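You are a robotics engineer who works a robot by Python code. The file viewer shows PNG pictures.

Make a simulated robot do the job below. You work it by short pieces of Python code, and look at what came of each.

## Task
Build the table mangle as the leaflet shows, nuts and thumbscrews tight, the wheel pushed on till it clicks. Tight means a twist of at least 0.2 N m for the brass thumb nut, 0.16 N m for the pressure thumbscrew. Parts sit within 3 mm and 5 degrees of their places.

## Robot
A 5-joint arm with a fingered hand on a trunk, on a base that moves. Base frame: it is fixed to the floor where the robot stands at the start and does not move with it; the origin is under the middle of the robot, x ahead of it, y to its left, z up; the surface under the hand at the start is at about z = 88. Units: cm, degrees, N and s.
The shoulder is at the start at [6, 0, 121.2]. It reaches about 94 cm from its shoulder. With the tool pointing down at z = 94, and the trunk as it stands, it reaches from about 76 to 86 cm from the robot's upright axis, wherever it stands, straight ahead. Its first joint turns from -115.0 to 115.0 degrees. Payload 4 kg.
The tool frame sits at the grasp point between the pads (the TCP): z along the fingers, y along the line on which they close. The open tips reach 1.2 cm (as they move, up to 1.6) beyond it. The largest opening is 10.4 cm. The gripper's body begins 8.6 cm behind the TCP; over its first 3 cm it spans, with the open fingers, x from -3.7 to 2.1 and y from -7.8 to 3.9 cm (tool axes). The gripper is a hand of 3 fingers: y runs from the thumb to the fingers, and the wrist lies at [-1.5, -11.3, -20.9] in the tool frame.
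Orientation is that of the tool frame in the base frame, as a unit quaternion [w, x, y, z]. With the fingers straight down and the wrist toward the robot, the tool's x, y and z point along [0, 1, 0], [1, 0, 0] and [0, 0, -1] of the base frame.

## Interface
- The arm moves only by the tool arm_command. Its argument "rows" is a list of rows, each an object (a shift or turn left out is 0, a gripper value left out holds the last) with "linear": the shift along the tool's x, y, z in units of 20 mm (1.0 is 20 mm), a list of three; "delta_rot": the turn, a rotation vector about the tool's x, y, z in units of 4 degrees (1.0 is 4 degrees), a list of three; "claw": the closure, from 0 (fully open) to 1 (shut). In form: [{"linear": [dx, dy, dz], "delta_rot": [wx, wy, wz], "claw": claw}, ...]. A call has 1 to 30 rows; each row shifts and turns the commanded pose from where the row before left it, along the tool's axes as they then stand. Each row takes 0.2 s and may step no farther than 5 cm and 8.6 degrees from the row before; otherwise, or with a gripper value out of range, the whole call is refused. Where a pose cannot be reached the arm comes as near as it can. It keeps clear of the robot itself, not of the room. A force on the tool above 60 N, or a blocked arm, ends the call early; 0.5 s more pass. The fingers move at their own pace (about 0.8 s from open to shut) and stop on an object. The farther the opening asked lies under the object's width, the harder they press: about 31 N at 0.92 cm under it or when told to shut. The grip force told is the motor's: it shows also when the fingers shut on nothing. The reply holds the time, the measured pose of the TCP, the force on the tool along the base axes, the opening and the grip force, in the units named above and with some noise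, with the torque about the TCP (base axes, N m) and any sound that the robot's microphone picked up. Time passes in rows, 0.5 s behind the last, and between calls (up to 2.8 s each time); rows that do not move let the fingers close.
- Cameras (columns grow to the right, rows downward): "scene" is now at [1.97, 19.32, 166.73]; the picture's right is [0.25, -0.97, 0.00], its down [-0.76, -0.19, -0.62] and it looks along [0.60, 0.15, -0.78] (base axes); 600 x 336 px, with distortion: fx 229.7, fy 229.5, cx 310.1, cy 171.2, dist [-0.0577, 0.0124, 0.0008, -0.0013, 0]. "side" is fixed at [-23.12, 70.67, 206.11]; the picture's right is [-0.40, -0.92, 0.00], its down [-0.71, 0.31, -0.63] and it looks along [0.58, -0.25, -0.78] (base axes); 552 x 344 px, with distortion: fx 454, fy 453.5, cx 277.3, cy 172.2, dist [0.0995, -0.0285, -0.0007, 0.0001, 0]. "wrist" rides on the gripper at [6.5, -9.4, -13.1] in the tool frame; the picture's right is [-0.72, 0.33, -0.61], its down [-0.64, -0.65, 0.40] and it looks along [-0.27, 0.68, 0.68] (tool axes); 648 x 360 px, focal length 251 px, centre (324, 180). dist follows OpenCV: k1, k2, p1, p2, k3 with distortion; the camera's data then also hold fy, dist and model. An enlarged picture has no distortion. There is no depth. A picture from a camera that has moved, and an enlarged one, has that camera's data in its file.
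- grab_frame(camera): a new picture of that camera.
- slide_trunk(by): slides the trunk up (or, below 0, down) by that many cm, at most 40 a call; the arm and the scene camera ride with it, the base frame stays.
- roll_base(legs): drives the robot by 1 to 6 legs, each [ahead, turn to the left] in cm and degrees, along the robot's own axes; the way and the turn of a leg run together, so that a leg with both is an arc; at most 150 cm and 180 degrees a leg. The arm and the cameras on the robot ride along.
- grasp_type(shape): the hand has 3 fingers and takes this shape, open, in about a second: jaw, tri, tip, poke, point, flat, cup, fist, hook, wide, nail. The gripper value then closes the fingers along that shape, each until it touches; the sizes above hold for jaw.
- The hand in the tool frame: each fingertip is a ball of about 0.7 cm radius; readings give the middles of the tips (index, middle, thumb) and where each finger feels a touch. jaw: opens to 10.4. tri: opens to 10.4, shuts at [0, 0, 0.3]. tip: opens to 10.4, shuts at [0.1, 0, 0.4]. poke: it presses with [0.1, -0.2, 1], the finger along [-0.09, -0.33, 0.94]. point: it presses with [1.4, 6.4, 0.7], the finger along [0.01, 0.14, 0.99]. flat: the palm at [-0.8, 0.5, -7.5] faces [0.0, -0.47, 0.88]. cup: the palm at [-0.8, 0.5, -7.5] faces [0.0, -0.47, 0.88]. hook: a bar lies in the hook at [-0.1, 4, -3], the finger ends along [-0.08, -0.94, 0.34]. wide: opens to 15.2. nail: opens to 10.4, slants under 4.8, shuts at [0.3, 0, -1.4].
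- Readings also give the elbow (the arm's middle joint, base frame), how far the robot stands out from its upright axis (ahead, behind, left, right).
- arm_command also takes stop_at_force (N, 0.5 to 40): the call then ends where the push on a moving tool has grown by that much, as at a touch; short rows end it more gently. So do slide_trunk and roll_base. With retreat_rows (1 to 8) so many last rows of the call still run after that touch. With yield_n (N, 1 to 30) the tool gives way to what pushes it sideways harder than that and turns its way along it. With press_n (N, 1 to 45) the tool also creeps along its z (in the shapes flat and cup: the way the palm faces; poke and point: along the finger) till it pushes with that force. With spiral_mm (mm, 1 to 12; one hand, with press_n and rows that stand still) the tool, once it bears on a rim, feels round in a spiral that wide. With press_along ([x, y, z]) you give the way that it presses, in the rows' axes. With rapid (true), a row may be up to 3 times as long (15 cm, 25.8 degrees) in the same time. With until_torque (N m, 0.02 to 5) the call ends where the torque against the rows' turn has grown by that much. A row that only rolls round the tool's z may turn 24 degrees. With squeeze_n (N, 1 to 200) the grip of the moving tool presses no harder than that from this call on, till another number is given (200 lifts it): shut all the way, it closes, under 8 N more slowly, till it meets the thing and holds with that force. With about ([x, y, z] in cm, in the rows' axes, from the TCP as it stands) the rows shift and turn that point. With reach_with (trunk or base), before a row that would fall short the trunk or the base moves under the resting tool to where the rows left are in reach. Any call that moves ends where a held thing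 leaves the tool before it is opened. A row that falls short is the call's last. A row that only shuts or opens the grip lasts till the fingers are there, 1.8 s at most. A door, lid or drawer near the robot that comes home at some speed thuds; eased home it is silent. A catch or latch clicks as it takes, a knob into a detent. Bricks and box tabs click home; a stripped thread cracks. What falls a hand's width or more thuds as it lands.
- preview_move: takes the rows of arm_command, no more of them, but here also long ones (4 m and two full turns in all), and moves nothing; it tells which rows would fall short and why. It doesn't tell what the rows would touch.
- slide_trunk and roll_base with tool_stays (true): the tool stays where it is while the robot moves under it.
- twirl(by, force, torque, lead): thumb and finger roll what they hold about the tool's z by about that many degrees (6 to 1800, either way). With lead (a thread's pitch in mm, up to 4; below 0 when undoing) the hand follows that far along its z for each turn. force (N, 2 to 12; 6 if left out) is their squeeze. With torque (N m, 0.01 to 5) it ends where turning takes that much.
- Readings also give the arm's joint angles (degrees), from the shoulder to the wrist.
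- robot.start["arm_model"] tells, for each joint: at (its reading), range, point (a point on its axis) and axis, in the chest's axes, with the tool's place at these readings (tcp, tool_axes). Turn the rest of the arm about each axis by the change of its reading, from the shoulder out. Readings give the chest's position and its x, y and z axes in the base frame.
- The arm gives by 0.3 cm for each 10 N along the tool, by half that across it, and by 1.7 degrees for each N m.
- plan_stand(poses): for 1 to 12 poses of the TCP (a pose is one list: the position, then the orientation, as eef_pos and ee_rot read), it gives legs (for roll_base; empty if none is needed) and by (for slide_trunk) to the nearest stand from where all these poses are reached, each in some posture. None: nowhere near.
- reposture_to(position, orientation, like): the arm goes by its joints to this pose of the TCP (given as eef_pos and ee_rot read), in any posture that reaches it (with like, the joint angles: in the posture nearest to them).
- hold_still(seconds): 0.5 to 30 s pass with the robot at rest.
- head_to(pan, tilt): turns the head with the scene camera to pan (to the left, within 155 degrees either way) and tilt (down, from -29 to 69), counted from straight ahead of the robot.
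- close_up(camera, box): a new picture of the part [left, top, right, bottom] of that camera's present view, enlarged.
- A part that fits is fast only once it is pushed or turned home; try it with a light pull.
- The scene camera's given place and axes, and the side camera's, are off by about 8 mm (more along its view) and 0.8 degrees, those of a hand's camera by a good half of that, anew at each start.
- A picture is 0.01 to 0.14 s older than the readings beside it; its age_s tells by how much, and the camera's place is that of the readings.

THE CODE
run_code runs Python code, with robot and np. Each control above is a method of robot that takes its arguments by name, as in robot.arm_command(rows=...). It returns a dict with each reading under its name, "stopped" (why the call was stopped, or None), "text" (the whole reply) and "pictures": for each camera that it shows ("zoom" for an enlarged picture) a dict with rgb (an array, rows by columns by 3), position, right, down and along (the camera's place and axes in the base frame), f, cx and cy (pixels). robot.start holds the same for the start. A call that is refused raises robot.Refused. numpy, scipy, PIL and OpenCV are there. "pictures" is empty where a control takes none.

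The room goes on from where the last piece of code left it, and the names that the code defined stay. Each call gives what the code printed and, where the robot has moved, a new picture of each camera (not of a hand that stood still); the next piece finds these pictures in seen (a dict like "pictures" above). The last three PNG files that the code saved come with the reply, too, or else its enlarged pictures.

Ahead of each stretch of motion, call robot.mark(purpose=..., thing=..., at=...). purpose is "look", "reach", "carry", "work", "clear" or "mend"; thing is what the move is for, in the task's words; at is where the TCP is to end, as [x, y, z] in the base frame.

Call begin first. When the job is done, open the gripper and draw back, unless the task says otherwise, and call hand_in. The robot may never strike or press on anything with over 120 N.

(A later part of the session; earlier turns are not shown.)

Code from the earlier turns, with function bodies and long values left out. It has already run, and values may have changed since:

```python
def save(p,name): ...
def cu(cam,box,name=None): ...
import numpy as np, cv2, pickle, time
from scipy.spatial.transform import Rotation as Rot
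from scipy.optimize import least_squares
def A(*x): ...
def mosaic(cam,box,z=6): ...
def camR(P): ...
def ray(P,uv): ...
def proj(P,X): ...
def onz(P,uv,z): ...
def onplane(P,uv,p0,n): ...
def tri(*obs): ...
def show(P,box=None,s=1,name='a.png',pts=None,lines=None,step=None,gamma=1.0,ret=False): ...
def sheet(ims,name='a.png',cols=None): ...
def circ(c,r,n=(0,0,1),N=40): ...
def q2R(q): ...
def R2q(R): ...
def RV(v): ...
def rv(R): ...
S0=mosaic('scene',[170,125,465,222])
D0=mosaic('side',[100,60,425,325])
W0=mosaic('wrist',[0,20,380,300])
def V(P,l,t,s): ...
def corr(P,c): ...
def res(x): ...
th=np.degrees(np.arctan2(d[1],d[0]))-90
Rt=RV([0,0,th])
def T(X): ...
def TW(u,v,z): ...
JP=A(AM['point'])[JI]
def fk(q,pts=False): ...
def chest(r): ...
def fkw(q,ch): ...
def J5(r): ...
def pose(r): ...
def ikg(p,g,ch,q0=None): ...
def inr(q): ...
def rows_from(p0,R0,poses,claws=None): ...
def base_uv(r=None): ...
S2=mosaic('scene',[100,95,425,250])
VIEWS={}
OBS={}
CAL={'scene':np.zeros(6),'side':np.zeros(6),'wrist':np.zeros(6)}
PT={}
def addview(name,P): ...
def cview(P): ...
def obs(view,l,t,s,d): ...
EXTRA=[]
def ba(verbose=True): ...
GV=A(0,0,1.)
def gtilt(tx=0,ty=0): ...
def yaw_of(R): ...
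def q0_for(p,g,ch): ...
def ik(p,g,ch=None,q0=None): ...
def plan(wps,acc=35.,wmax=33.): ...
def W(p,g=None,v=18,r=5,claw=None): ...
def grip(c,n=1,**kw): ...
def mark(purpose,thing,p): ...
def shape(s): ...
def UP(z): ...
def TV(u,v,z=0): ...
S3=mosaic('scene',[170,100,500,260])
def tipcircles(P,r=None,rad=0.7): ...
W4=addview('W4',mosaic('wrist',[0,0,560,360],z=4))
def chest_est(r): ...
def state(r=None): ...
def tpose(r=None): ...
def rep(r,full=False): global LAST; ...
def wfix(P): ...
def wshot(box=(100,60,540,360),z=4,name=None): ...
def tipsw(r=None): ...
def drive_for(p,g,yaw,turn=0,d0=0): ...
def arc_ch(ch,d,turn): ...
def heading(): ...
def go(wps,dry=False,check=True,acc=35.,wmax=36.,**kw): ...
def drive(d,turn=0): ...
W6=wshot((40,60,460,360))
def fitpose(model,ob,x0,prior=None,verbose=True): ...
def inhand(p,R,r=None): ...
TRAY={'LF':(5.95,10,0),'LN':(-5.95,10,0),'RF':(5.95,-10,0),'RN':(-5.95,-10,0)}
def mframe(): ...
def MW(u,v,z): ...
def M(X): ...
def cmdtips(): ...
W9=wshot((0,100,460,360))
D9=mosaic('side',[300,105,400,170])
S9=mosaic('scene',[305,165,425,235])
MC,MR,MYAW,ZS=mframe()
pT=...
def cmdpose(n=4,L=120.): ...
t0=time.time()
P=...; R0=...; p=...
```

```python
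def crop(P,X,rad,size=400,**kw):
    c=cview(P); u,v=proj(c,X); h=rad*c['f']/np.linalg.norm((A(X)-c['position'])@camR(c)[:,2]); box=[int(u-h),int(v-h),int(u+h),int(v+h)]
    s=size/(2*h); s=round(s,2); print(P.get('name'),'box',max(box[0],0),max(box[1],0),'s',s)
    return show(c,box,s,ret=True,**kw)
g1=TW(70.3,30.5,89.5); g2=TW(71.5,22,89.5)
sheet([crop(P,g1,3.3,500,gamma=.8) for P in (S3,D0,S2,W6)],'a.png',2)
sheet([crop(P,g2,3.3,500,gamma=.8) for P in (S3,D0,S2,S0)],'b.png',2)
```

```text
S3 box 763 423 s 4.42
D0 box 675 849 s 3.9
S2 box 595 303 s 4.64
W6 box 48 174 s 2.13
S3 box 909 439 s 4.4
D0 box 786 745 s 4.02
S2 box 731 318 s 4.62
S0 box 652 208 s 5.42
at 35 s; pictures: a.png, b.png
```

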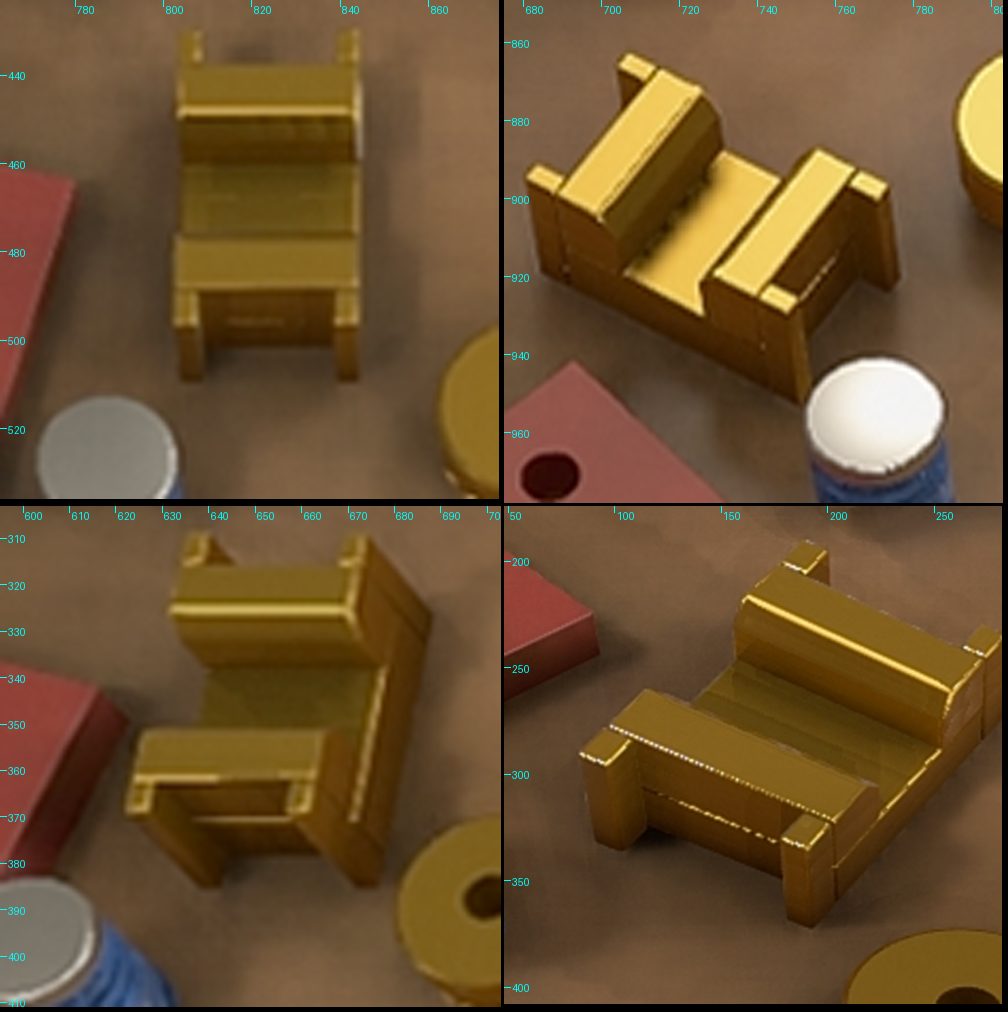

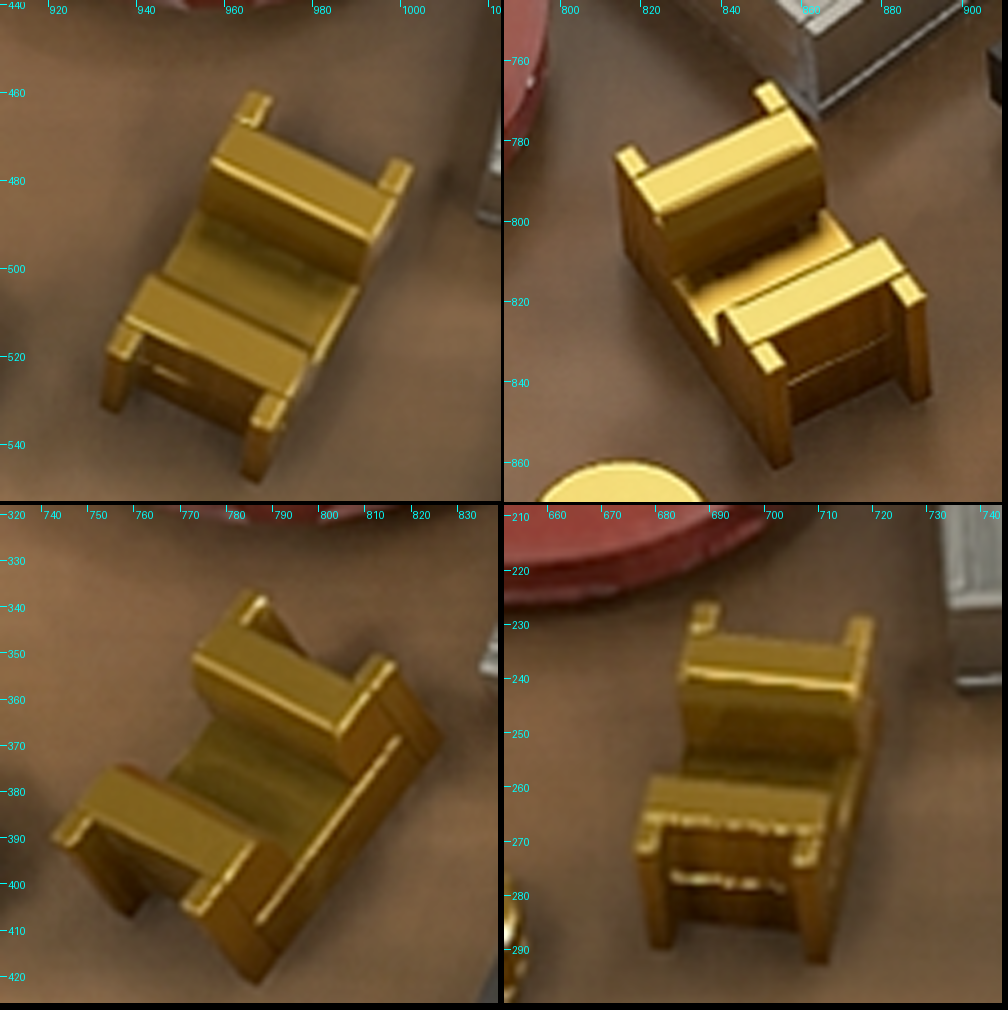

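```python
lib7=r'''
SHEET={}
def csheet(items,name='a.png',cols=None,size=500,**kw):
    """items: (P,X,rad)"""
    ims=[];meta=[]
    for P,X,rad in items:
        c=cview(P); u,v=proj(c,X); h=rad*c['f']/abs((A(X)-c['position'])@camR(c)[:,2])
        H,Wd=c['rgb'].shape[:2]
        box=[max(0,int(u-h)),max(0,int(v-h)),min(Wd,int(u+h)),min(H,int(v+h))]; s=size/(2*h)
        I=show(c,box,s,ret=True,**kw); ims.append(I); meta.append((P,box[0],box[1],I.width/(box[2]-box[0]),I.height/(box[3]-box[1])))
    cols=cols or len(ims); w=max(i.width for i in ims); h=max(i.height for i in ims)
    sheet(ims,name,cols); SHEET[name]=(meta,cols,w+3,h+3)
def px(name,u,v):
    meta,cols,w,h=SHEET[name]; i=int(u//w)+cols*int(v//h); P,l,t,sx,sy=meta[i]
    return P,(l+(u%w+.5)/sx,t+(v%h+.5)/sy)
def pxc(name,u,v): P,uv=px(name,u,v); return cview(P),uv
def sobs(name,lst):
    for k,u,v in lst:
        P,uv=px(name,u,v); OBS.setdefault(k,{})[P['name']]=uv
def fitm(fun,lst,x0,sig=None,verbose=True):
    """fun(x)->dict name->world xyz; lst of (sheet,name,u,v)"""
    ob=[(k,)+pxc(s,u,v) for s,k,u,v in lst]
    def f(x):
        D=fun(x); r=[]
        for k,P,uv in ob:
            X=D[k]; dist=(X-P['position'])@camR(P)[:,2]; r+=list((proj(P,X)-uv)*dist/P['f']/(0.03 if P['cam']=='wrist' else 0.06))
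        if sig is not None: r+=list((x-A(x0))/A(sig))
        return A(r)
    s=least_squares(f,A(x0),loss='soft_l1',f_scale=2.)
    if verbose: print('fit',s.x.round(2),'res',s.fun[:2*len(ob)].round(1))
    return s.x
def cmdpose(n=4,L=25.):
    rng=np.random.default_rng(0); src=[];dst=[]; tips=A(LAST['fingertips'])
    for i in range(n):
        d=A([[1,1,1],[1,-1,-1],[-1,1,-1],[-1,-1,1]][i%4])*L/3**.5+rng.uniform(-1,1,3)
        pr=robot.preview_move(rows=[{'linear':[float(x) for x in d/2]}])
        t=A(pr['fingertips at the last pose, as now bent (base frame)']); src+=list(tips+d); dst+=list(t)
    src,dst=A(src),A(dst); R=Rot.align_vectors(dst-dst.mean(0),src-src.mean(0))[0].as_matrix(); p=dst.mean(0)-R@src.mean(0)
    return p,R
'''
open('/workdir/lib7.py','w').write(lib7); exec(lib7)
src=open('/workdir/lib4.py').read()
i=src.index('def plan('); j=src.index('CLAW=[0.0]')
pl=src[i:j].replace("P0,R0,q,ch=state(); g0=R0.T@A(0,0,-1)","Pa,Ra,q,ch=state(); P0,R0=cmdpose(); g0=R0.T@A(0,0,-1); q=ikg(P0,g0,ch,q)[0]; wps=[dict(w,p=(P0+w['p'] if w.get('rel') else w['p'])) for w in wps]; TARGET[:]=[wps[-1]['p']]")
pl+="\nTARGET=[None]\ndef Wr(d,g=None,v=18,r=5,claw=None): return dict(p=A(d),g=g,v=v,r=r,claw=claw,rel=True)\n"
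s5=open('/workdir/lib5.py').read(); i=s5.index('def go('); j=s5.index('def drive(d,turn=0)')
pl+=s5[i:j].replace("A(wps[-1]['p'])","TARGET[0]")
open('/workdir/lib8.py','w').write(pl); exec(pl)
csheet([(P,g1,3.3) for P in (S3,D0,S2,W6)],'a.png',2,gamma=.8); csheet([(P,g2,3.3) for P in (S3,D0,S2,S0)],'b.png',2,gamma=.8)
def blk(x):
    u,v,yaw,zt,L,Wd,zb=x; R=Rt@RV([0,0,yaw]); c=TW(u,v,0); D={}
    for a,sa in (('F',1),('N',-1)):
        for b,sb in (('L',1),('R',-1)):
            D[b+a]=c+R@A(sa*L/2,sb*Wd/2,zt); D[b+a+'b']=c+R@A(sa*L/2,sb*Wd/2,zb)
    return D
la=[('a.png',)+x for x in [('LF',180,31),('RF',359,30),('LN',174,326),('RN',359,325),('LNb',180,381),('RNb',358,381),('LF',526,177),('RF',630,53),('LN',787,313),('RN',890,185),('RNb',900,278),('LFb',541,270),('LF',186,535),('RF',368,535),('LN',126,813),('RN',310,813),('RNb',379,886),('LF',808,541),('LN',579,753),('RN',806,851),('RNb',812,928)]]
lb=[('b.png',)+x for x in [('LF',251,90),('RF',414,167),('LN',106,353),('RN',272,432),('LNb',100,406),('RNb',260,484),('LF',615,154),('RF',772,82),('LN',769,375),('RN',927,296),('RNb',931,394),('LNb',778,468),('LF',251,589),('RF',396,665),('LN',52,838),('RN',201,916),('RNb',257,984),('LF',696,601),('RF',874,619),('LN',635,852),('RN',817,868),('RNb',829,965)]]
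G1=fitm(blk,la,[70,30,15,90,4.3,2.4,88]); G2=fitm(blk,lb,[71,22,-15,90,4.3,2.4,88])
for k,o in {'floorL far':[(625,271),(182,166)],'floorL near':[(702,315)],'notchtop far':[(603,222),(178,112)],'notchtop near':[(712,276),(175,238)],'bodyend':[(761,293),(176,290)]}.items():
    R=Rt@RV([0,0,G1[2]]); c=TW(G1[0],G1[1],0)
    print(k,[(R.T@(onplane(*pxc('a.png',*p),c+R@A(0,G1[5]/2,0),R[:,1])-c)).round(2) for p in o[:1]])
import os; os.remove('a.png'); os.remove('b.png')
```

```text
fit [71.1  30.52 14.96 90.31  4.19  2.36 88.2 ] res [-0.4 -0.4 -0.6 -0.2 -0.4 -0.6 -1.1 -0.4 -0.2 -0.  -0.3 -0.   0.4  0.4  0.5  0.1  0.5  0.4  0.5  0.4  0.9 -0.1  0.7 -0.1  1.2  0.3  0.2  0.4  0.2
  0.5 -0.4  0.7 -0.4  1.1  0.  -1.1  0.2  0.   0.8 -0.6  0.3 -0.3]
fit [ 71.17  21.91 -12.84  90.32   4.21   2.37  88.25] res [-0.5 -1.2 -0.8 -1.1 -0.1 -0.9 -0.5 -0.6 -0.3 -0.5 -0.3 -0.4  0.5  0.1  0.6 -0.3  0.2  0.1  0.5  0.7  1.1 -0.4  0.1  0.  -0.3  0.  -0.1 -0.4  0.3
  0.3 -0.   0.   0.1  0.5  0.9  0.8  0.4  0.5  0.2 -0.3 -0.1  0.   0.2  0.3]
floorL far [array([ 0.65,  1.18, 89.25])]
floorL near [array([-0.58,  1.18, 89.15])]
notchtop far [array([ 0.89,  1.18, 90.21])]
notchtop near [array([-0.86,  1.18, 90.28])]
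bodyend [array([-1.67,  1.18, 90.49])]
at 35 s; pictures: none, as the robot has not moved
```

```python
print([T(onz(cview(S3),p,0)) for p in []])
Sx=seen['scene']
mark('reach','brass bearing block',TW(71.1,30.5,89.3))
r=shape('tip')
Da_=mosaic('side',[330,15,440,100]); Sa_=mosaic('scene',[345,140,445,220]); Wa_=wshot((230,100,520,360),z=3)
show(cview(Da_),None,1.5,'a.png',lines=tipcircles(cview(Da_))); show(cview(Sa_),None,1.2,'b.png',lines=tipcircles(cview(Sa_))); show(cview(Wa_),None,1,'c.png',lines=tipcircles(cview(Wa_)))
c=cview(mosaic('scene',[0,170,200,336],z=2)); Sl=c
print([T(onz(dict(corr(Sx,CAL['scene'])),p,0)) for p in [(97,205),(50,262),(10,315)]])
```

```text
[]
t=35.5 tcp=[ 65.01 -24.68 110.67] F=[0.3, -0.2, 0.1] T=[0.02, -0.02, 0.01] w=9.82 g=0.0 q=[-88.5   7.  128.4   8.7   0. ] stop=None
   tips [[0.03, 5.84, 0.29], [-0.91, -0.33, -4.52], [0.11, -6.01, 0.2]]
[array([ 44.65, 149.89,   0.  ]), array([  2.85, 156.38,   0.  ]), array([-29.1 , 159.24,   0.  ])]
at 40 s; pictures: scene, wrist, side, a.png, b.png, c.png
```

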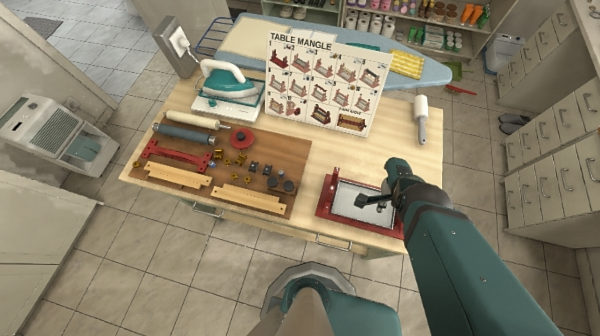

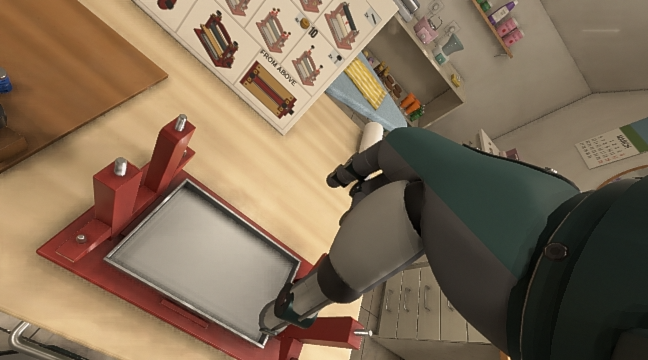

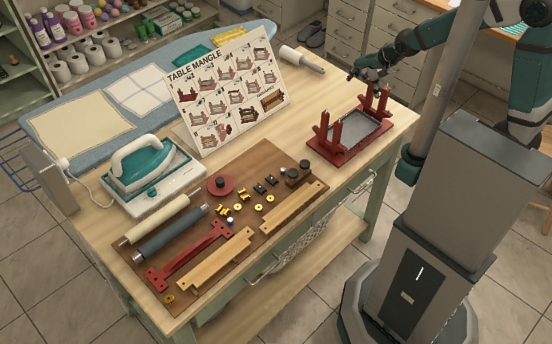

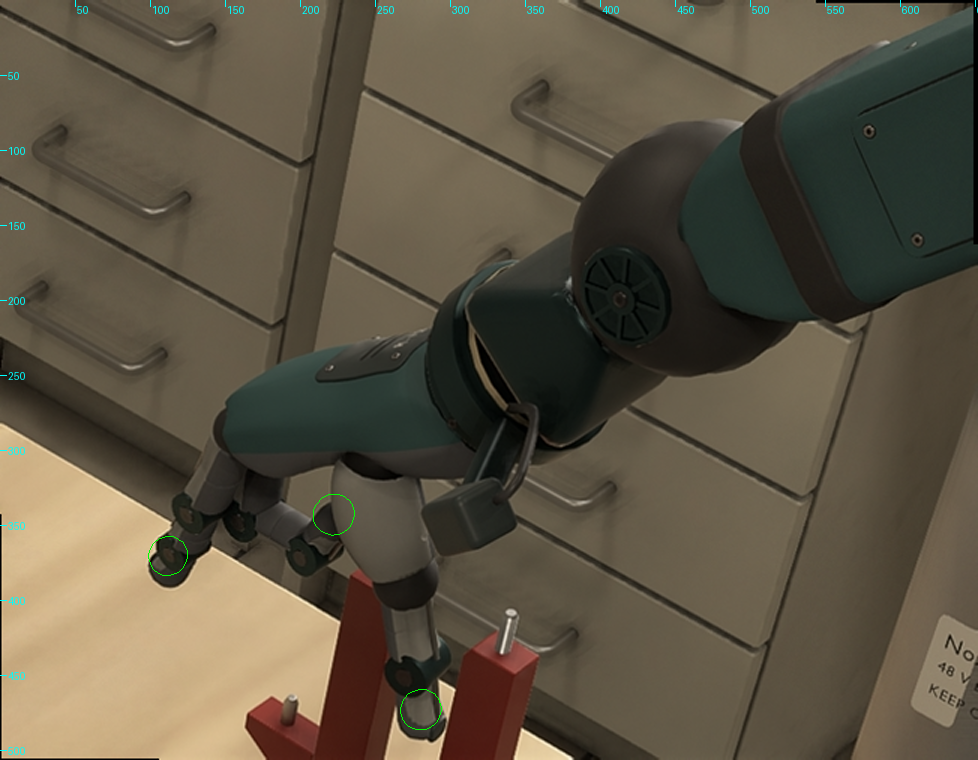

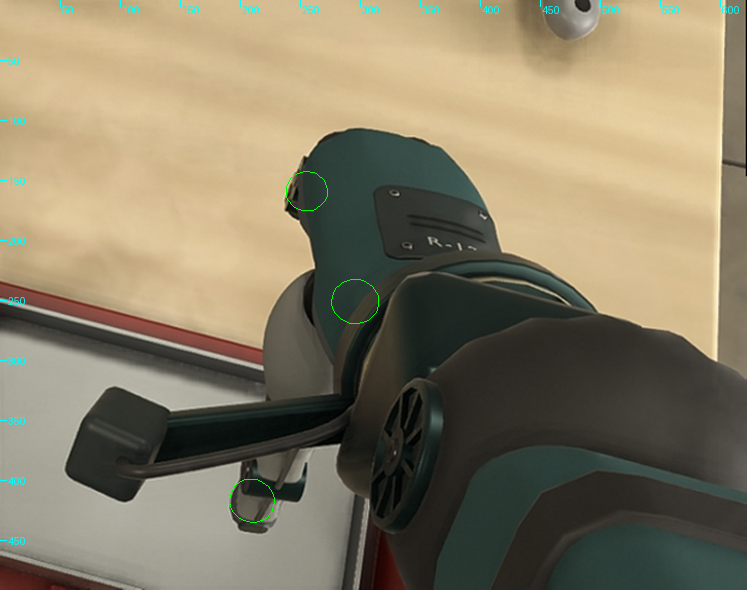

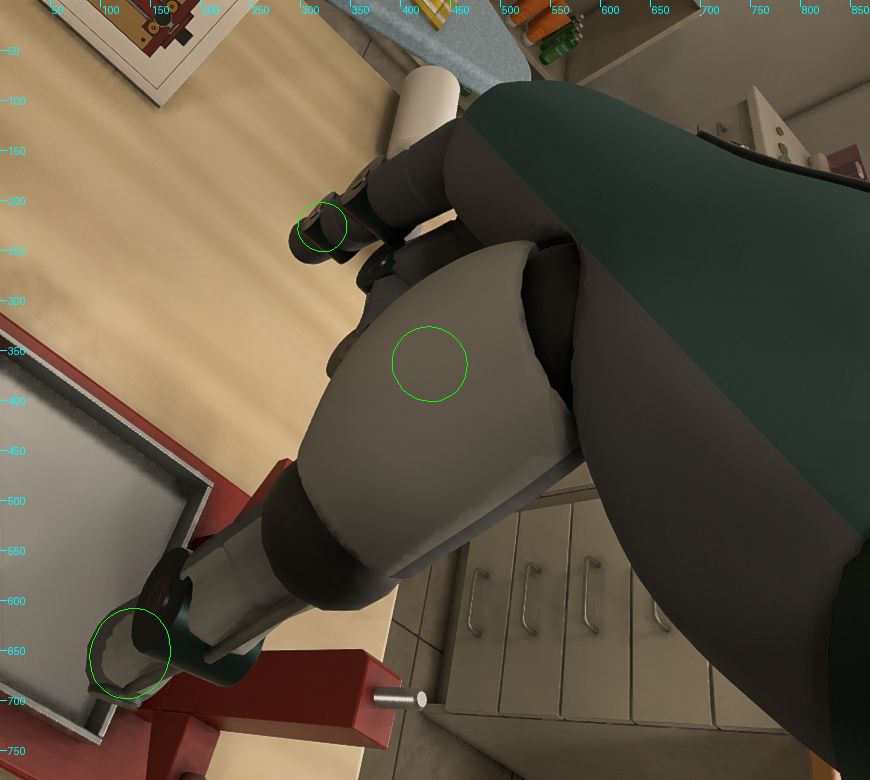

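```python
Wb_=wshot((70,105,215,235),z=6)
show(cview(Wb_),None,1.2,'a.png',gamma=0.7)
csheet([(W0,MW(0,11.8,104),5.5),(S3,MW(0,11.8,104),5.5)],'b.png',2,size=600,gamma=0.7)
P,R=tpose(); c=cview(Da_)
for k,p,x in [('iMCP',(225,425),.6),('iPIP',(187,510),1.2),('iDIP',(168,553),0.9),('mPIP',(238,523),-.3),('mDIP',(303,557),-.2),('tbase',(365,465),0.5),('tMCP',(405,585),0.3),('tIP',(403,678),1.0),('palmfront',(250,470),1.2),('palmmid',(320,462),1.2)]:
    X=onplane(c,(p[0]/1.5,p[1]/1.5),P+R[:,0]*x,R[:,0]); print(k,(R.T@(X-P)).round(2))
```

```text
iMCP [ 0.6   3.76 -6.9 ]
iPIP [ 1.2   4.43 -3.2 ]
iDIP [ 0.9   5.23 -0.68]
mPIP [-0.3   3.24 -2.5 ]
mDIP [-0.2   0.18 -2.79]
tbase [ 0.5  -2.18 -8.39]
tMCP [ 0.3  -4.5  -4.53]
tIP [ 1.   -5.58 -1.5 ]
palmfront [ 1.2   1.99 -6.27]
palmmid [ 1.2  -0.83 -8.14]
at 42 s; pictures: a.png, b.png
```

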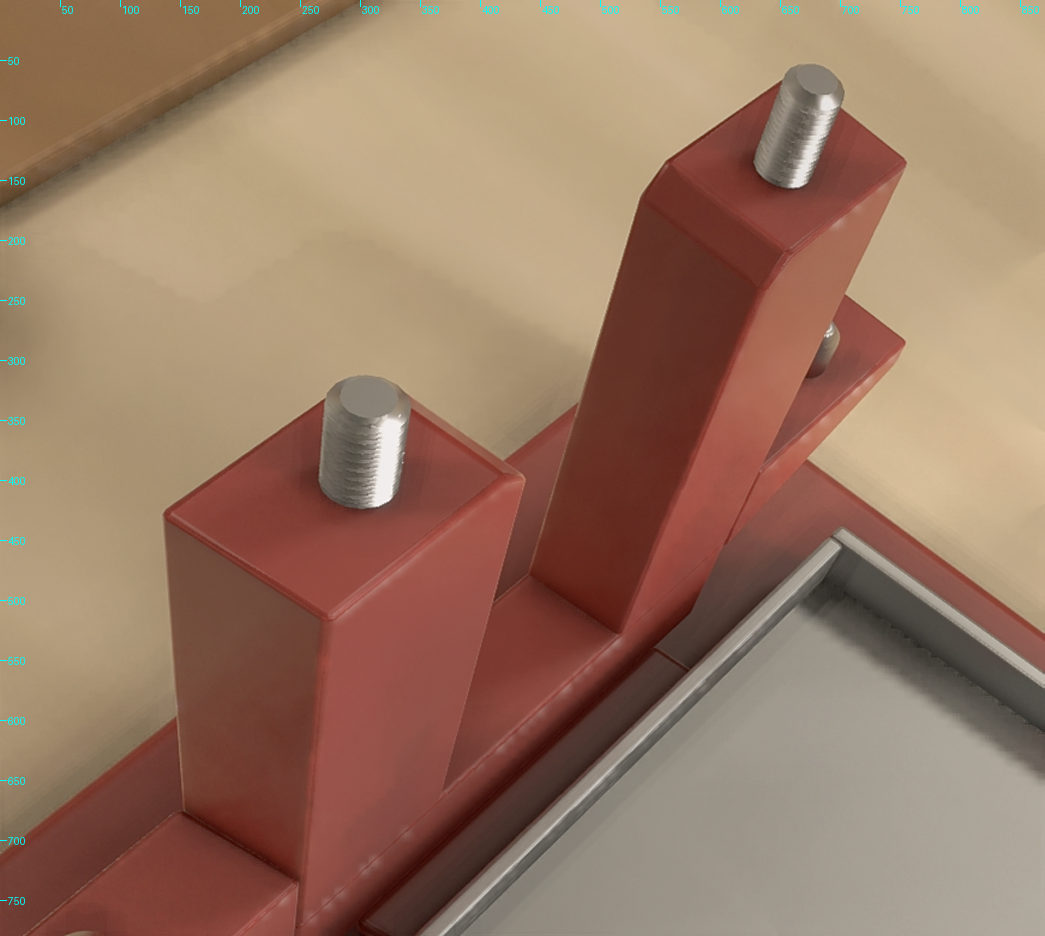

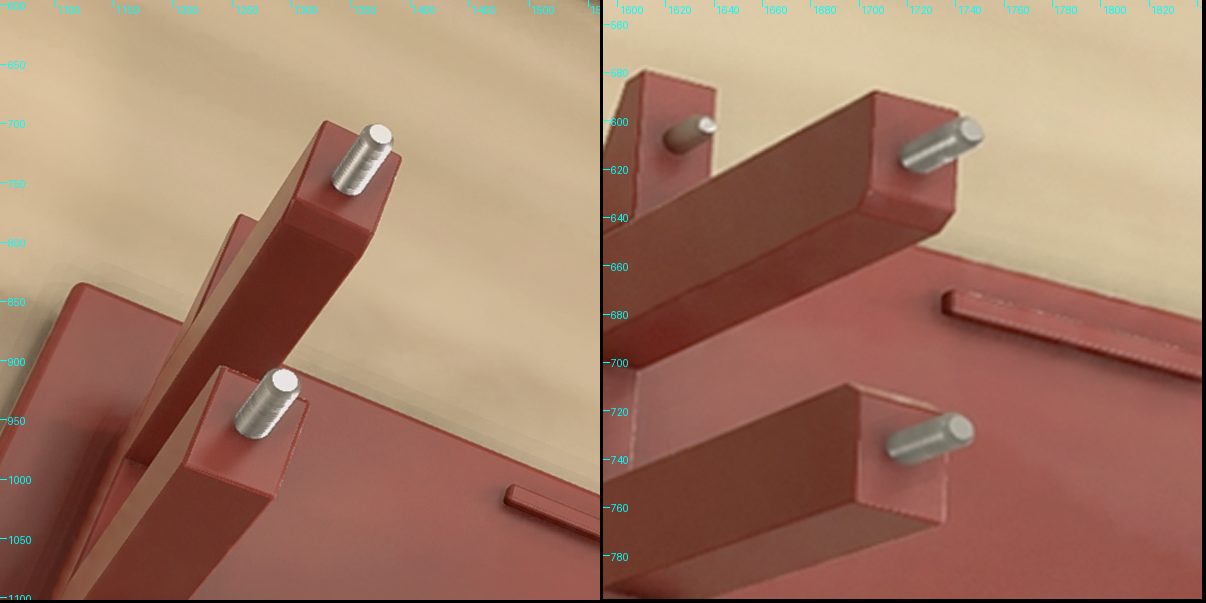

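```python
addview('Wb',Wb_); Wb_['sig']=(0.06,0.06)
obs('Wb',0,0,1.2,{'sLF':(812,79),'sLN':(369,398)})
obs('Wb',0,0,1.2,{'pLN_nl':(164,515),'pLN_nr':(329,618),'pLF_fr':(906,161),'pLF_cl':(668,160),'pLF_cr':(790,252),'pLF_dl':(640,198),'pLF_dr':(761,289),'slL_fl':(531,576),'slL_fr':(621,632),'brk_l':(180,812),'brk_r':(298,883)})
sobs('b.png',[('pLN_nl',184,465),('pLN_nr',273,498),('pLF_fr',401,156),('pLF_cl',297,198),('pLF_cr',374,233),('pLF_dl',283,222),('pLF_dr',360,258),('slL_fl',127,459),
  ('pLN_nl',857,503),('pLN_nr',946,522),('pLF_fr',958,111),('pLF_cl',871,189),('pLF_cr',955,211),('pLF_dl',858,211),('pLF_dr',941,232),('slL_fr',637,369)])
obs('D2',0,0,1.4,{'slL_fl':(245,633),'slL_fr':(268,619),'brk_l':(355,668),'brk_r':(380,651)})
ba(False); MC,MR,MYAW,ZS=mframe(); print(T(MC),MYAW,ZS,CAL)
for k in ['sLF','sLN','sRF','sRN','pLN_nl','pLN_nr','pLF_fr','pLF_cl','pLF_cr','pLF_dl','pLF_dr','slL_fl','slL_fr','brk_l','brk_r','dLN','dRN','dRF']: print(k,M(PT[k]))
for f in ('a.png','b.png'): os.remove(f)
```

```text
[ 65.89 -24.23   0.  ] -1.0687527810791835 105.91457233810046 {'scene': array([ 0.529,  0.69 ,  0.668, -0.607,  0.037,  0.041]), 'side': array([0.05 , 0.523, 0.035, 0.318, 0.317, 0.162]), 'wrist': array([ 0.191, -0.275, -0.212, -0.242,  0.165, -0.099])}
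sLF [  2.8   11.84 105.91]
sLN [ -2.8   11.83 105.91]
sRF [  2.81 -11.82 105.91]
sRN [ -2.81 -11.85 105.92]
pLN_nl [ -4.02  12.55 104.15]
pLN_nr [ -3.98  11.03 104.16]
pLF_fr [  3.97  11.05 104.12]
pLF_cl [  1.95  12.56 104.17]
pLF_cr [  1.97  11.04 104.16]
pLF_dl [  1.63  12.55 103.73]
pLF_dr [  1.65  11.04 103.69]
slL_fl [ 1.62 12.51 92.52]
slL_fr [ 1.74 11.05 92.27]
brk_l [-4.08 12.54 94.97]
brk_r [-4.05 11.04 94.85]
dLN [-6.01 11.84 96.23]
dRN [ -6.02 -11.78  96.22]
dRF [  6.01 -11.8   96.22]
at 42 s; pictures: none, as the robot has not moved
```

```python
for az in (4,8,11):
    ch=state()[3]; sh=ch[0]+ch[1]@JP[1]; p=sh+RV([0,0,th+az])@A(53,1.5,0); p[2]=89.4
    go([W(p+UP(10),GV),W(p,GV)],dry=True)
print(drive_for(TW(71.1,30.52,89.4),GV,8.0,d0=-45))
```

```text
rows 9 qend [-94.1  44.8 116.2 -18.   -0. ] every row is in reach
fingertips at the last pose, as now bent (base frame): [[79.1, 8.4, 89.0], [73.9, 5.1, 94.0], [68.5, 3.7, 89.2]]
rows 10 qend [-98.1  44.8 116.2 -18.   -0. ] every row is in reach
fingertips at the last pose, as now bent (base frame): [[77.2, 12.1, 89.0], [72.2, 8.4, 94.0], [66.9, 6.6, 89.2]]
rows 10 qend [-101.1   44.8  116.2  -18.    -0. ] every row is in reach
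fingertips at the last pose, as now bent (base frame): [[75.6, 14.7, 89.0], [70.8, 10.8, 94.0], [65.6, 8.7, 89.2]]
(-46.53, array([-98.1,  44.9, 116. , -17.9,  -0. ]), np.float64(0.0), array([ 18.74,  27.64, 121.2 ]))
at 47 s; pictures: scene, wrist, side
```

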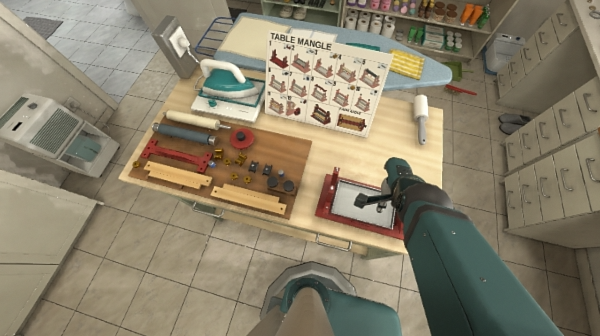

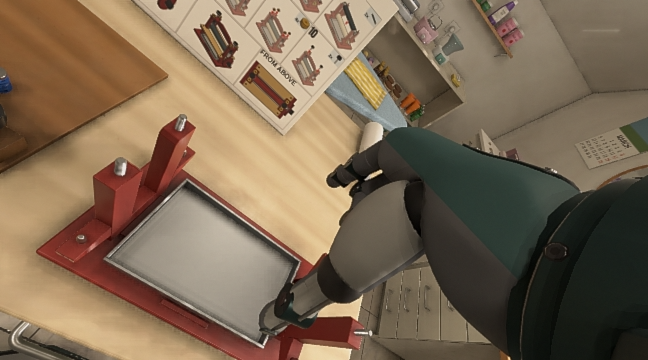

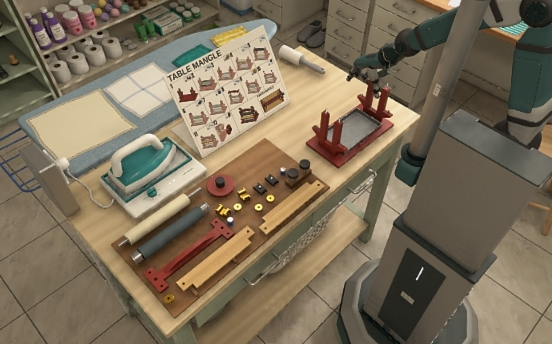

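```python
pg=TW(71.1,30.52,89.75)
mark('reach','brass bearing block',pg)
d=drive_for(pg,GV,10.0,d0=-45); r=drive(d[0],0)
r=go([W(TW(70.5,29.5,102),GV,v=20,r=5,claw=0.5),W(pg+UP(3.6),GV,v=12,claw=0.53)])
print(r['fingertips'])
Wc_=wshot((130,150,400,360),z=4)
c=cview(Wc_); B=blk(G1)
show(c,None,1,'a.png',lines=tipcircles(c)+[[B['LF'],B['RF'],B['RN'],B['LN'],B['LF']]],pts=list(PT.values()))
```

```text
t=49.7 tcp=[ 65.12  20.34 110.66] F=[0.2, -0.5, -0.2] T=[0.02, 0.02, 0.01] w=9.48 g=0.0 q=[-88.4   7.  128.4   8.7   0. ] stop=None
   base [ 18.77  26.2  121.2 ] -90.11
t=52.7 tcp=[71.1  30.47 93.25] F=[0.2, -0.5, -0.1] T=[0.04, 0.0, -0.04] w=4.83 g=0.0 q=[-99.6  39.2 117.1 -13.3   0.2] stop=None
   err [-0.   -0.05 -0.1 ] yaw 9.34 g [-0.002  0.     1.   ]
[[0.03, 3.22, 0.42], [-0.93, -0.42, -4.71], [0.06, -3.19, 0.31]]
at 53 s; pictures: scene, wrist, side, a.png
```

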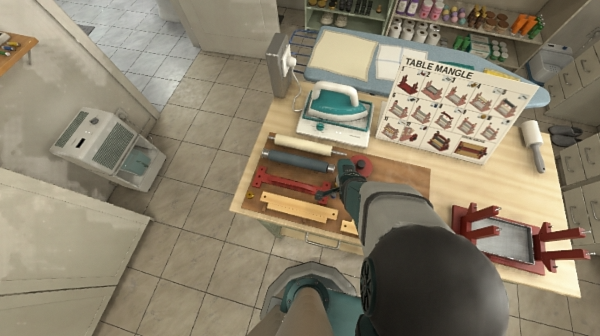

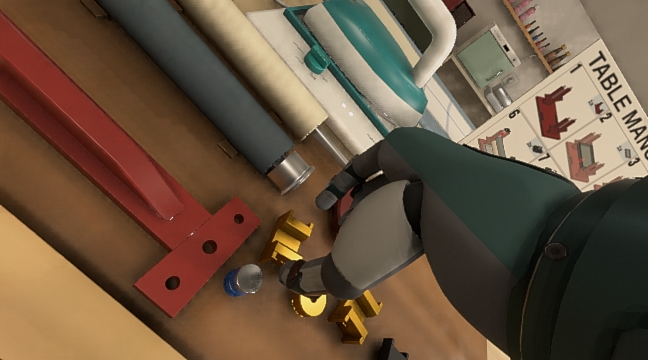

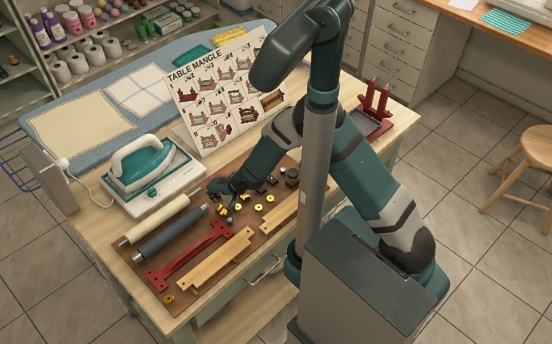

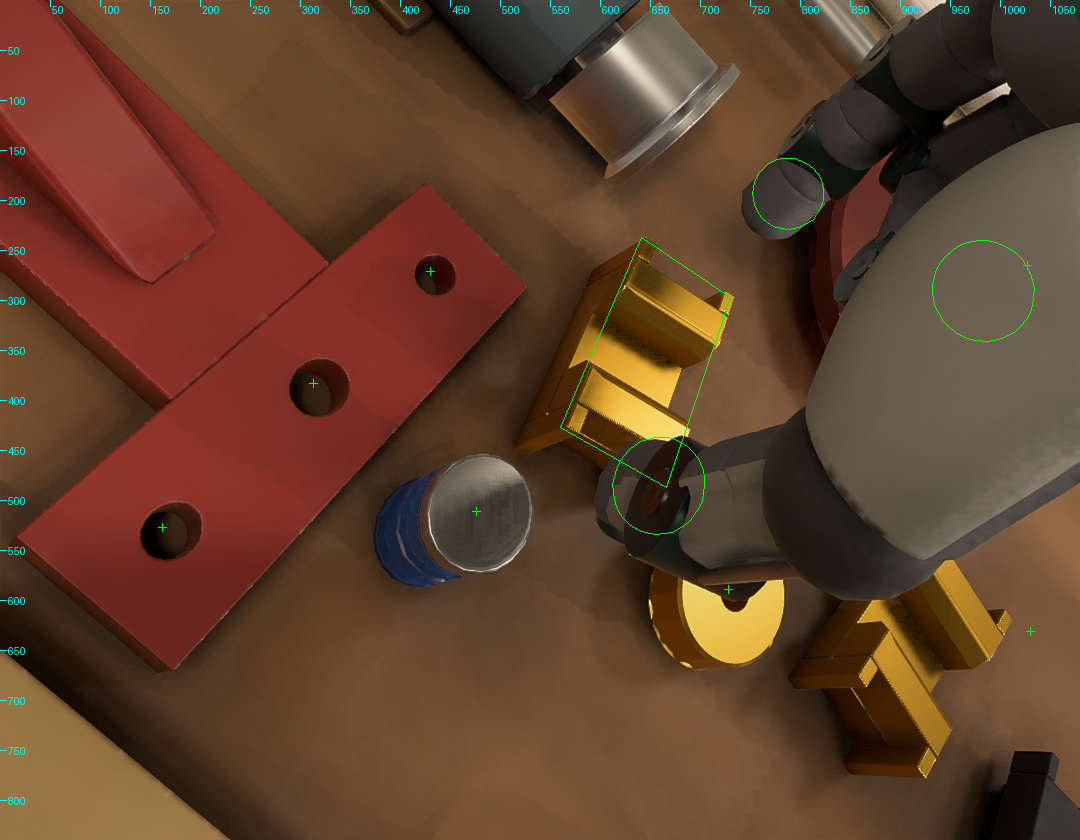

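```python
addview('Wc',Wc_); Wc_['sig']=(0.07,0.06)
obs('Wc',0,0,1,{'brRF':(435,275),'brRM':(319,387),'brRN':(171,530),'sp1':(479,514)})
r=go([W(TW(71.1,30.47,89.9),GV,v=6)])
r=grip(0.9,squeeze_n=12); print(r['fingertips'])
Wd_=wshot((200,150,400,330),z=4); c=cview(Wd_); show(c,None,1.2,'a.png',lines=tipcircles(c))
```

```text
t=53.8 tcp=[71.18 30.44 89.97] F=[0.3, 0.0, 2.8] T=[0.03, -0.09, 0.0] w=4.83 g=0.0 q=[-99.6  44.3 115.6 -17.    0.2] stop=None
   | touch: [[0.28, 3.44, 1.15], -, -]
   err [ 0.08 -0.03  0.07] yaw 9.34 g [-0.002 -0.002  1.   ]
t=54.5 tcp=[71.27 30.45 90.08] F=[0.57, -0.14, 3.11] T=[0.04, -0.08, -0.03] w=2.35 g=12.4 q=[-99.6  44.2 115.6 -17.1   0.2] stop=None
   | touch: [[0.1, 1.96, 0.96], -, [-0.01, -1.75, 0.39]]
[[0.02, 1.99, 0.44], [-0.93, -0.42, -4.71], [-0.03, -2.41, 0.35]]
at 55 s; pictures: scene, wrist, side, a.png
```

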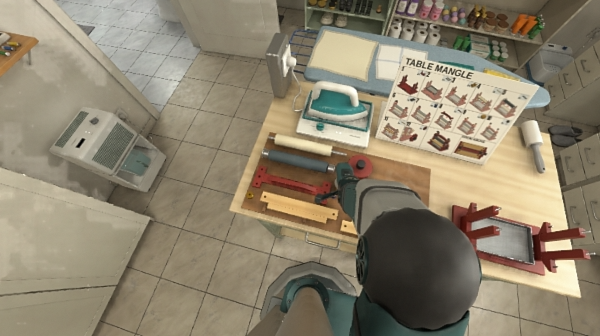

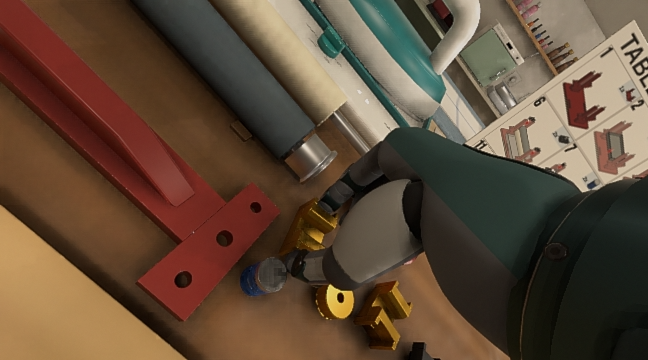

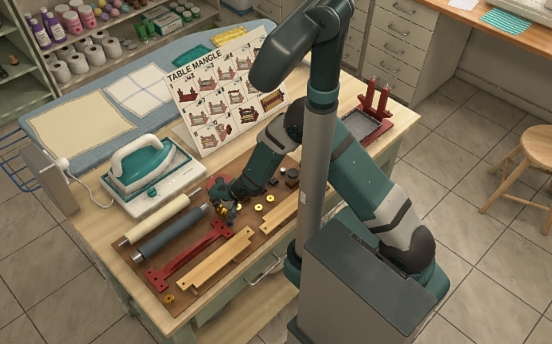

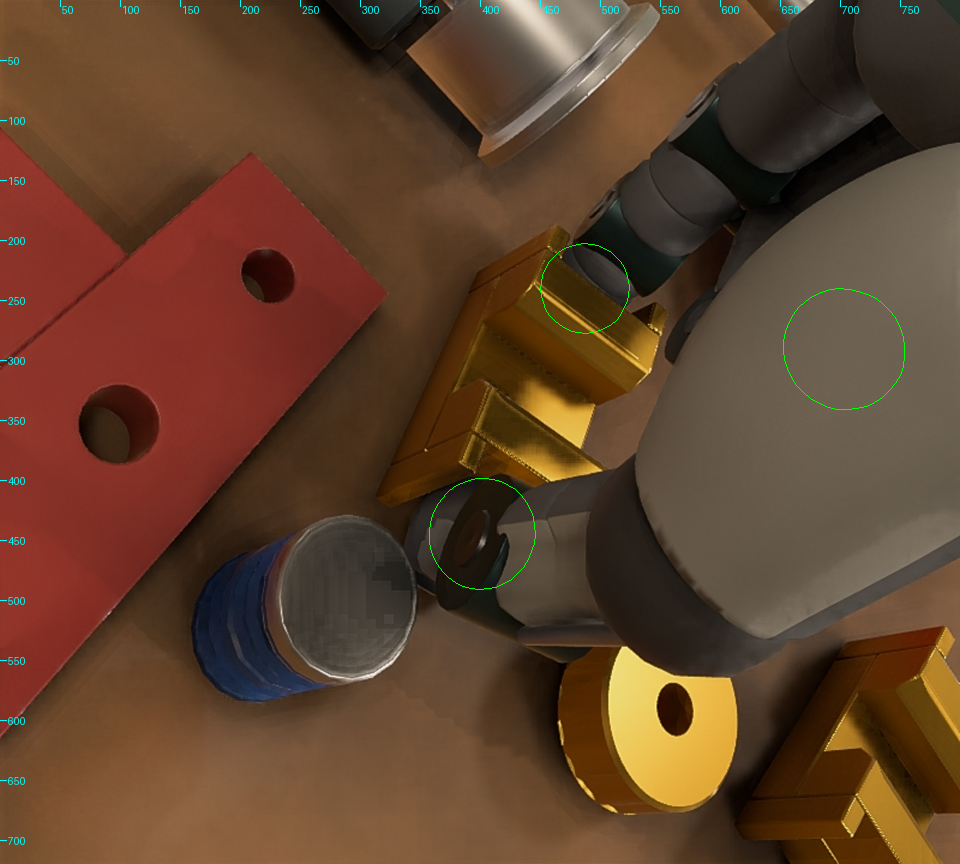

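```python
TIPOBS=[]
def tipob(P,r,i,l,t,s,u,v): TIPOBS.append((P,r,i,(l+(u+.5)/s,t+(v+.5)/s)))
tipob(Wc_,Wc_['r'],0,0,0,1,776,204); tipob(Wa_,Wa_['r'],0,0,0,1,313,240)
tipob(W4,W4['r'],0,0,0,.7,958,447); tipob(W4,W4['r'],1,0,0,.7,1001,474)
tipob(W0,W0['r'],0,700,550,.75,959,283); tipob(W0,W0['r'],1,700,550,.75,1018,340)
tipob(Da_,Wa_['r'],0,0,0,1.5,170,566); tipob(Da_,Wa_['r'],2,0,0,1.5,420,719)
TIPW=[(P,tipsw(r)[i],uv) for P,r,i,uv in TIPOBS]
def ex_tips(D,C):
    out=[]
    for P,X,uv in TIPW:
        Q=corr(P,C[P['cam']]); d=(X-Q['position'])@camR(Q)[:,2]; out+=list((proj(Q,X)-uv)*d/Q['f']/(0.08 if P['cam']=='wrist' else 0.15))
    return A(out)
for v in VIEWS.values(): wfix(v)
EXTRA[:]=[ex_tips]
z0=PT['n2'][2]; ba(False); print('shift from tips only',PT['n2'][2]-z0,CAL,ex_tips(PT,CAL).round(1))
ZN=z0-88.22
EXTRA[:]=[ex_tips,lambda D,C:(D['n2'][2]-ZN-88.83)/0.08]
ba(); MC,MR,MYAW,ZS=mframe(); print(T(MC),MYAW,ZS,ex_tips(PT,CAL).round(1))
for k in PT: print(k,T(PT[k]),end='; ')
```

```text
shift from tips only 0.32177144078094955 {'scene': array([ 0.608,  0.534,  0.472, -0.572,  0.025,  0.002]), 'side': array([ 0.126,  0.356, -0.073,  0.358,  0.281,  0.14 ]), 'wrist': array([ 0.416, -0.429, -0.349, -0.195,  0.187, -0.125])} [ 0.1 -0.6  0.5 -1.8 -0.4 -0.4 -1.   0.9  0.3  0.9  0.5  0.5  0.  -0.4  0.6 -0.1]
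cost 46.8 n 521
scene [ 0.504  0.529  0.321 -0.594  0.027  0.013]
side [ 0.117  0.338 -0.128  0.352  0.304  0.137]
wrist [ 0.411 -0.451 -0.56  -0.221  0.18  -0.12 ]
  S0 [-0.    -0.022  0.012  0.001 -0.014  0.002] rms 0.59 max baLN 2.6
  D0 [ 0.    -0.    -0.     0.001  0.    -0.   ] rms 0.54 max matRN 1.9
  W0 [-0.003  0.007  0.011 -0.007  0.008 -0.027] rms 1.63 max trRN 6.9
  S2 [ 0.     0.017 -0.014 -0.    -0.001 -0.009] rms 0.74 max trRN 4.4
  D2 [-0.     0.     0.    -0.001 -0.     0.   ] rms 0.39 max slL_fr 0.7
  S3 [ 0.005  0.01   0.002 -0.007  0.01   0.011] rms 0.38 max pLN_nl 0.7
  W4 [ 0.037  0.023  0.013  0.003  0.016 -0.017] rms 2.14 max trLN 2.8
  W5 [-0.005  0.005 -0.008 -0.002 -0.003 -0.   ] rms 0.13 max p1 0.1
  W7 [ 0.006 -0.037  0.003  0.005  0.001  0.006] rms 0.52 max dLN 0.5
  S7 [ 0.007  0.006  0.003 -0.007  0.005 -0.004] rms 0.3 max sLF 0.4
  W6 [ 0.025 -0.019  0.006  0.007  0.02   0.011] rms 1.02 max n2 1.6
  W9 [-0.002 -0.016  0.01   0.002 -0.004  0.011] rms 1.02 max sLF 1.3
  Wb [-0.01   0.005 -0.03  -0.013 -0.012  0.005] rms 0.71 max sLF 1.6
  Wc [-0.05  -0.036 -0.041  0.006 -0.014  0.005] rms 1.09 max brRN 1.4
[ 65.85 -24.17   0.  ] -1.0309466182160776 106.38674807097425 [ 0.2 -0.7  0.5 -1.7 -0.5 -0.1 -1.2  1.1  0.4  1.1  0.4  0.6 -0.4 -0.3  0.2 -0. ]
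sLF [ 68.86 -12.4  106.39]; sLN [ 63.27 -12.3  106.38]; sRN [ 62.83 -35.95 106.39]; dLN [ 60.07 -12.24  96.71]; dRN [ 59.63 -35.83  96.71]; dRF [ 71.64 -36.07  96.71]; brLF [69.44 58.21 89.73]; brLM [66.65 58.18 89.73]; brLN [63.84 58.16 89.73]; brRF [69.56 34.57 89.73]; brRM [66.76 34.55 89.73]; brRN [63.97 34.55 89.73]; b1L [59.98 53.68 90.29]; b1R [60.1  30.07 90.28]; b2L [57.29 25.61 90.28]; b2R [57.41  2.   90.28]; n1 [59.33 58.94 90.27]; n2 [69.02 26.44 90.28]; n3 [64.33 21.85 90.28]; n4 [64.37 16.84 90.28]; p1 [69.6  16.47 90.88]; p2 [69.61 11.25 90.89]; trLF [85.12 19.39 90.57]; trRF [85.18 -0.56 90.57]; trRN [73.36 -0.59 90.57]; trLN [73.27 19.34 90.58]; sp1 [66.6  31.41 91.02]; sp2 [69.62  6.05 91.02]; ts1 [64.43  6.83 94.51]; ts2 [64.47  1.3  94.51]; hub [79.3  24.67 92.7 ]; matLN [54.69 60.76 88.49]; matRN [55.01 -1.13 88.49]; baLF [73.78 -9.4  89.23]; baLN [58.46 -9.1  89.23]; baRN [ 58.04 -38.95  89.23]; tabRN [ 54.9  -51.69  86.82]; sRF [ 68.44 -36.03 106.39]; pLN_nl [ 62.06 -11.56 104.62]; pLN_nr [ 62.07 -13.08 104.63]; pLF_fr [ 70.02 -13.2  104.59]; pLF_cl [ 68.03 -11.66 104.64]; pLF_cr [ 68.02 -13.17 104.62]; pLF_dl [ 67.71 -11.66 104.19]; pLF_dr [ 67.71 -13.17 104.16]; slL_fl [ 67.69 -11.71  93.01]; slL_fr [ 67.79 -13.17  92.77]; brk_l [ 62.01 -11.57  95.46]; brk_r [ 62.01 -13.08  95.34];
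at 55 s; pictures: none, as the robot has not moved
```

```python
mark('carry','brass bearing block',TW(76.3,15.5,90.05))
r=go([Wr(UP(4.5),GV,v=8,r=2.5),W(TW(76.3,15.5,94.5),GV,v=16,r=2.5),W(TW(76.3,15.5,90.05),GV,v=6)])
We_=wshot((200,150,400,330),z=4); c=cview(We_); show(c,None,1.2,'a.png',lines=tipcircles(c))
```

```text
t=57.3 tcp=[76.27 15.38 90.12] F=[0.6, 0.8, -0.5] T=[-0.01, 0.01, 0.0] w=2.62 g=12.0 q=[-83.9  47.6 106.4 -10.8  -0.2] stop=None
   | touch: [[0.0, 1.62, 0.41], -, [0.03, -1.63, 0.25]]
   err [-0.03 -0.12  0.07] yaw -6.05 g [0.002 0.004 1.   ]
at 57 s; pictures: scene, wrist, side, a.png
```

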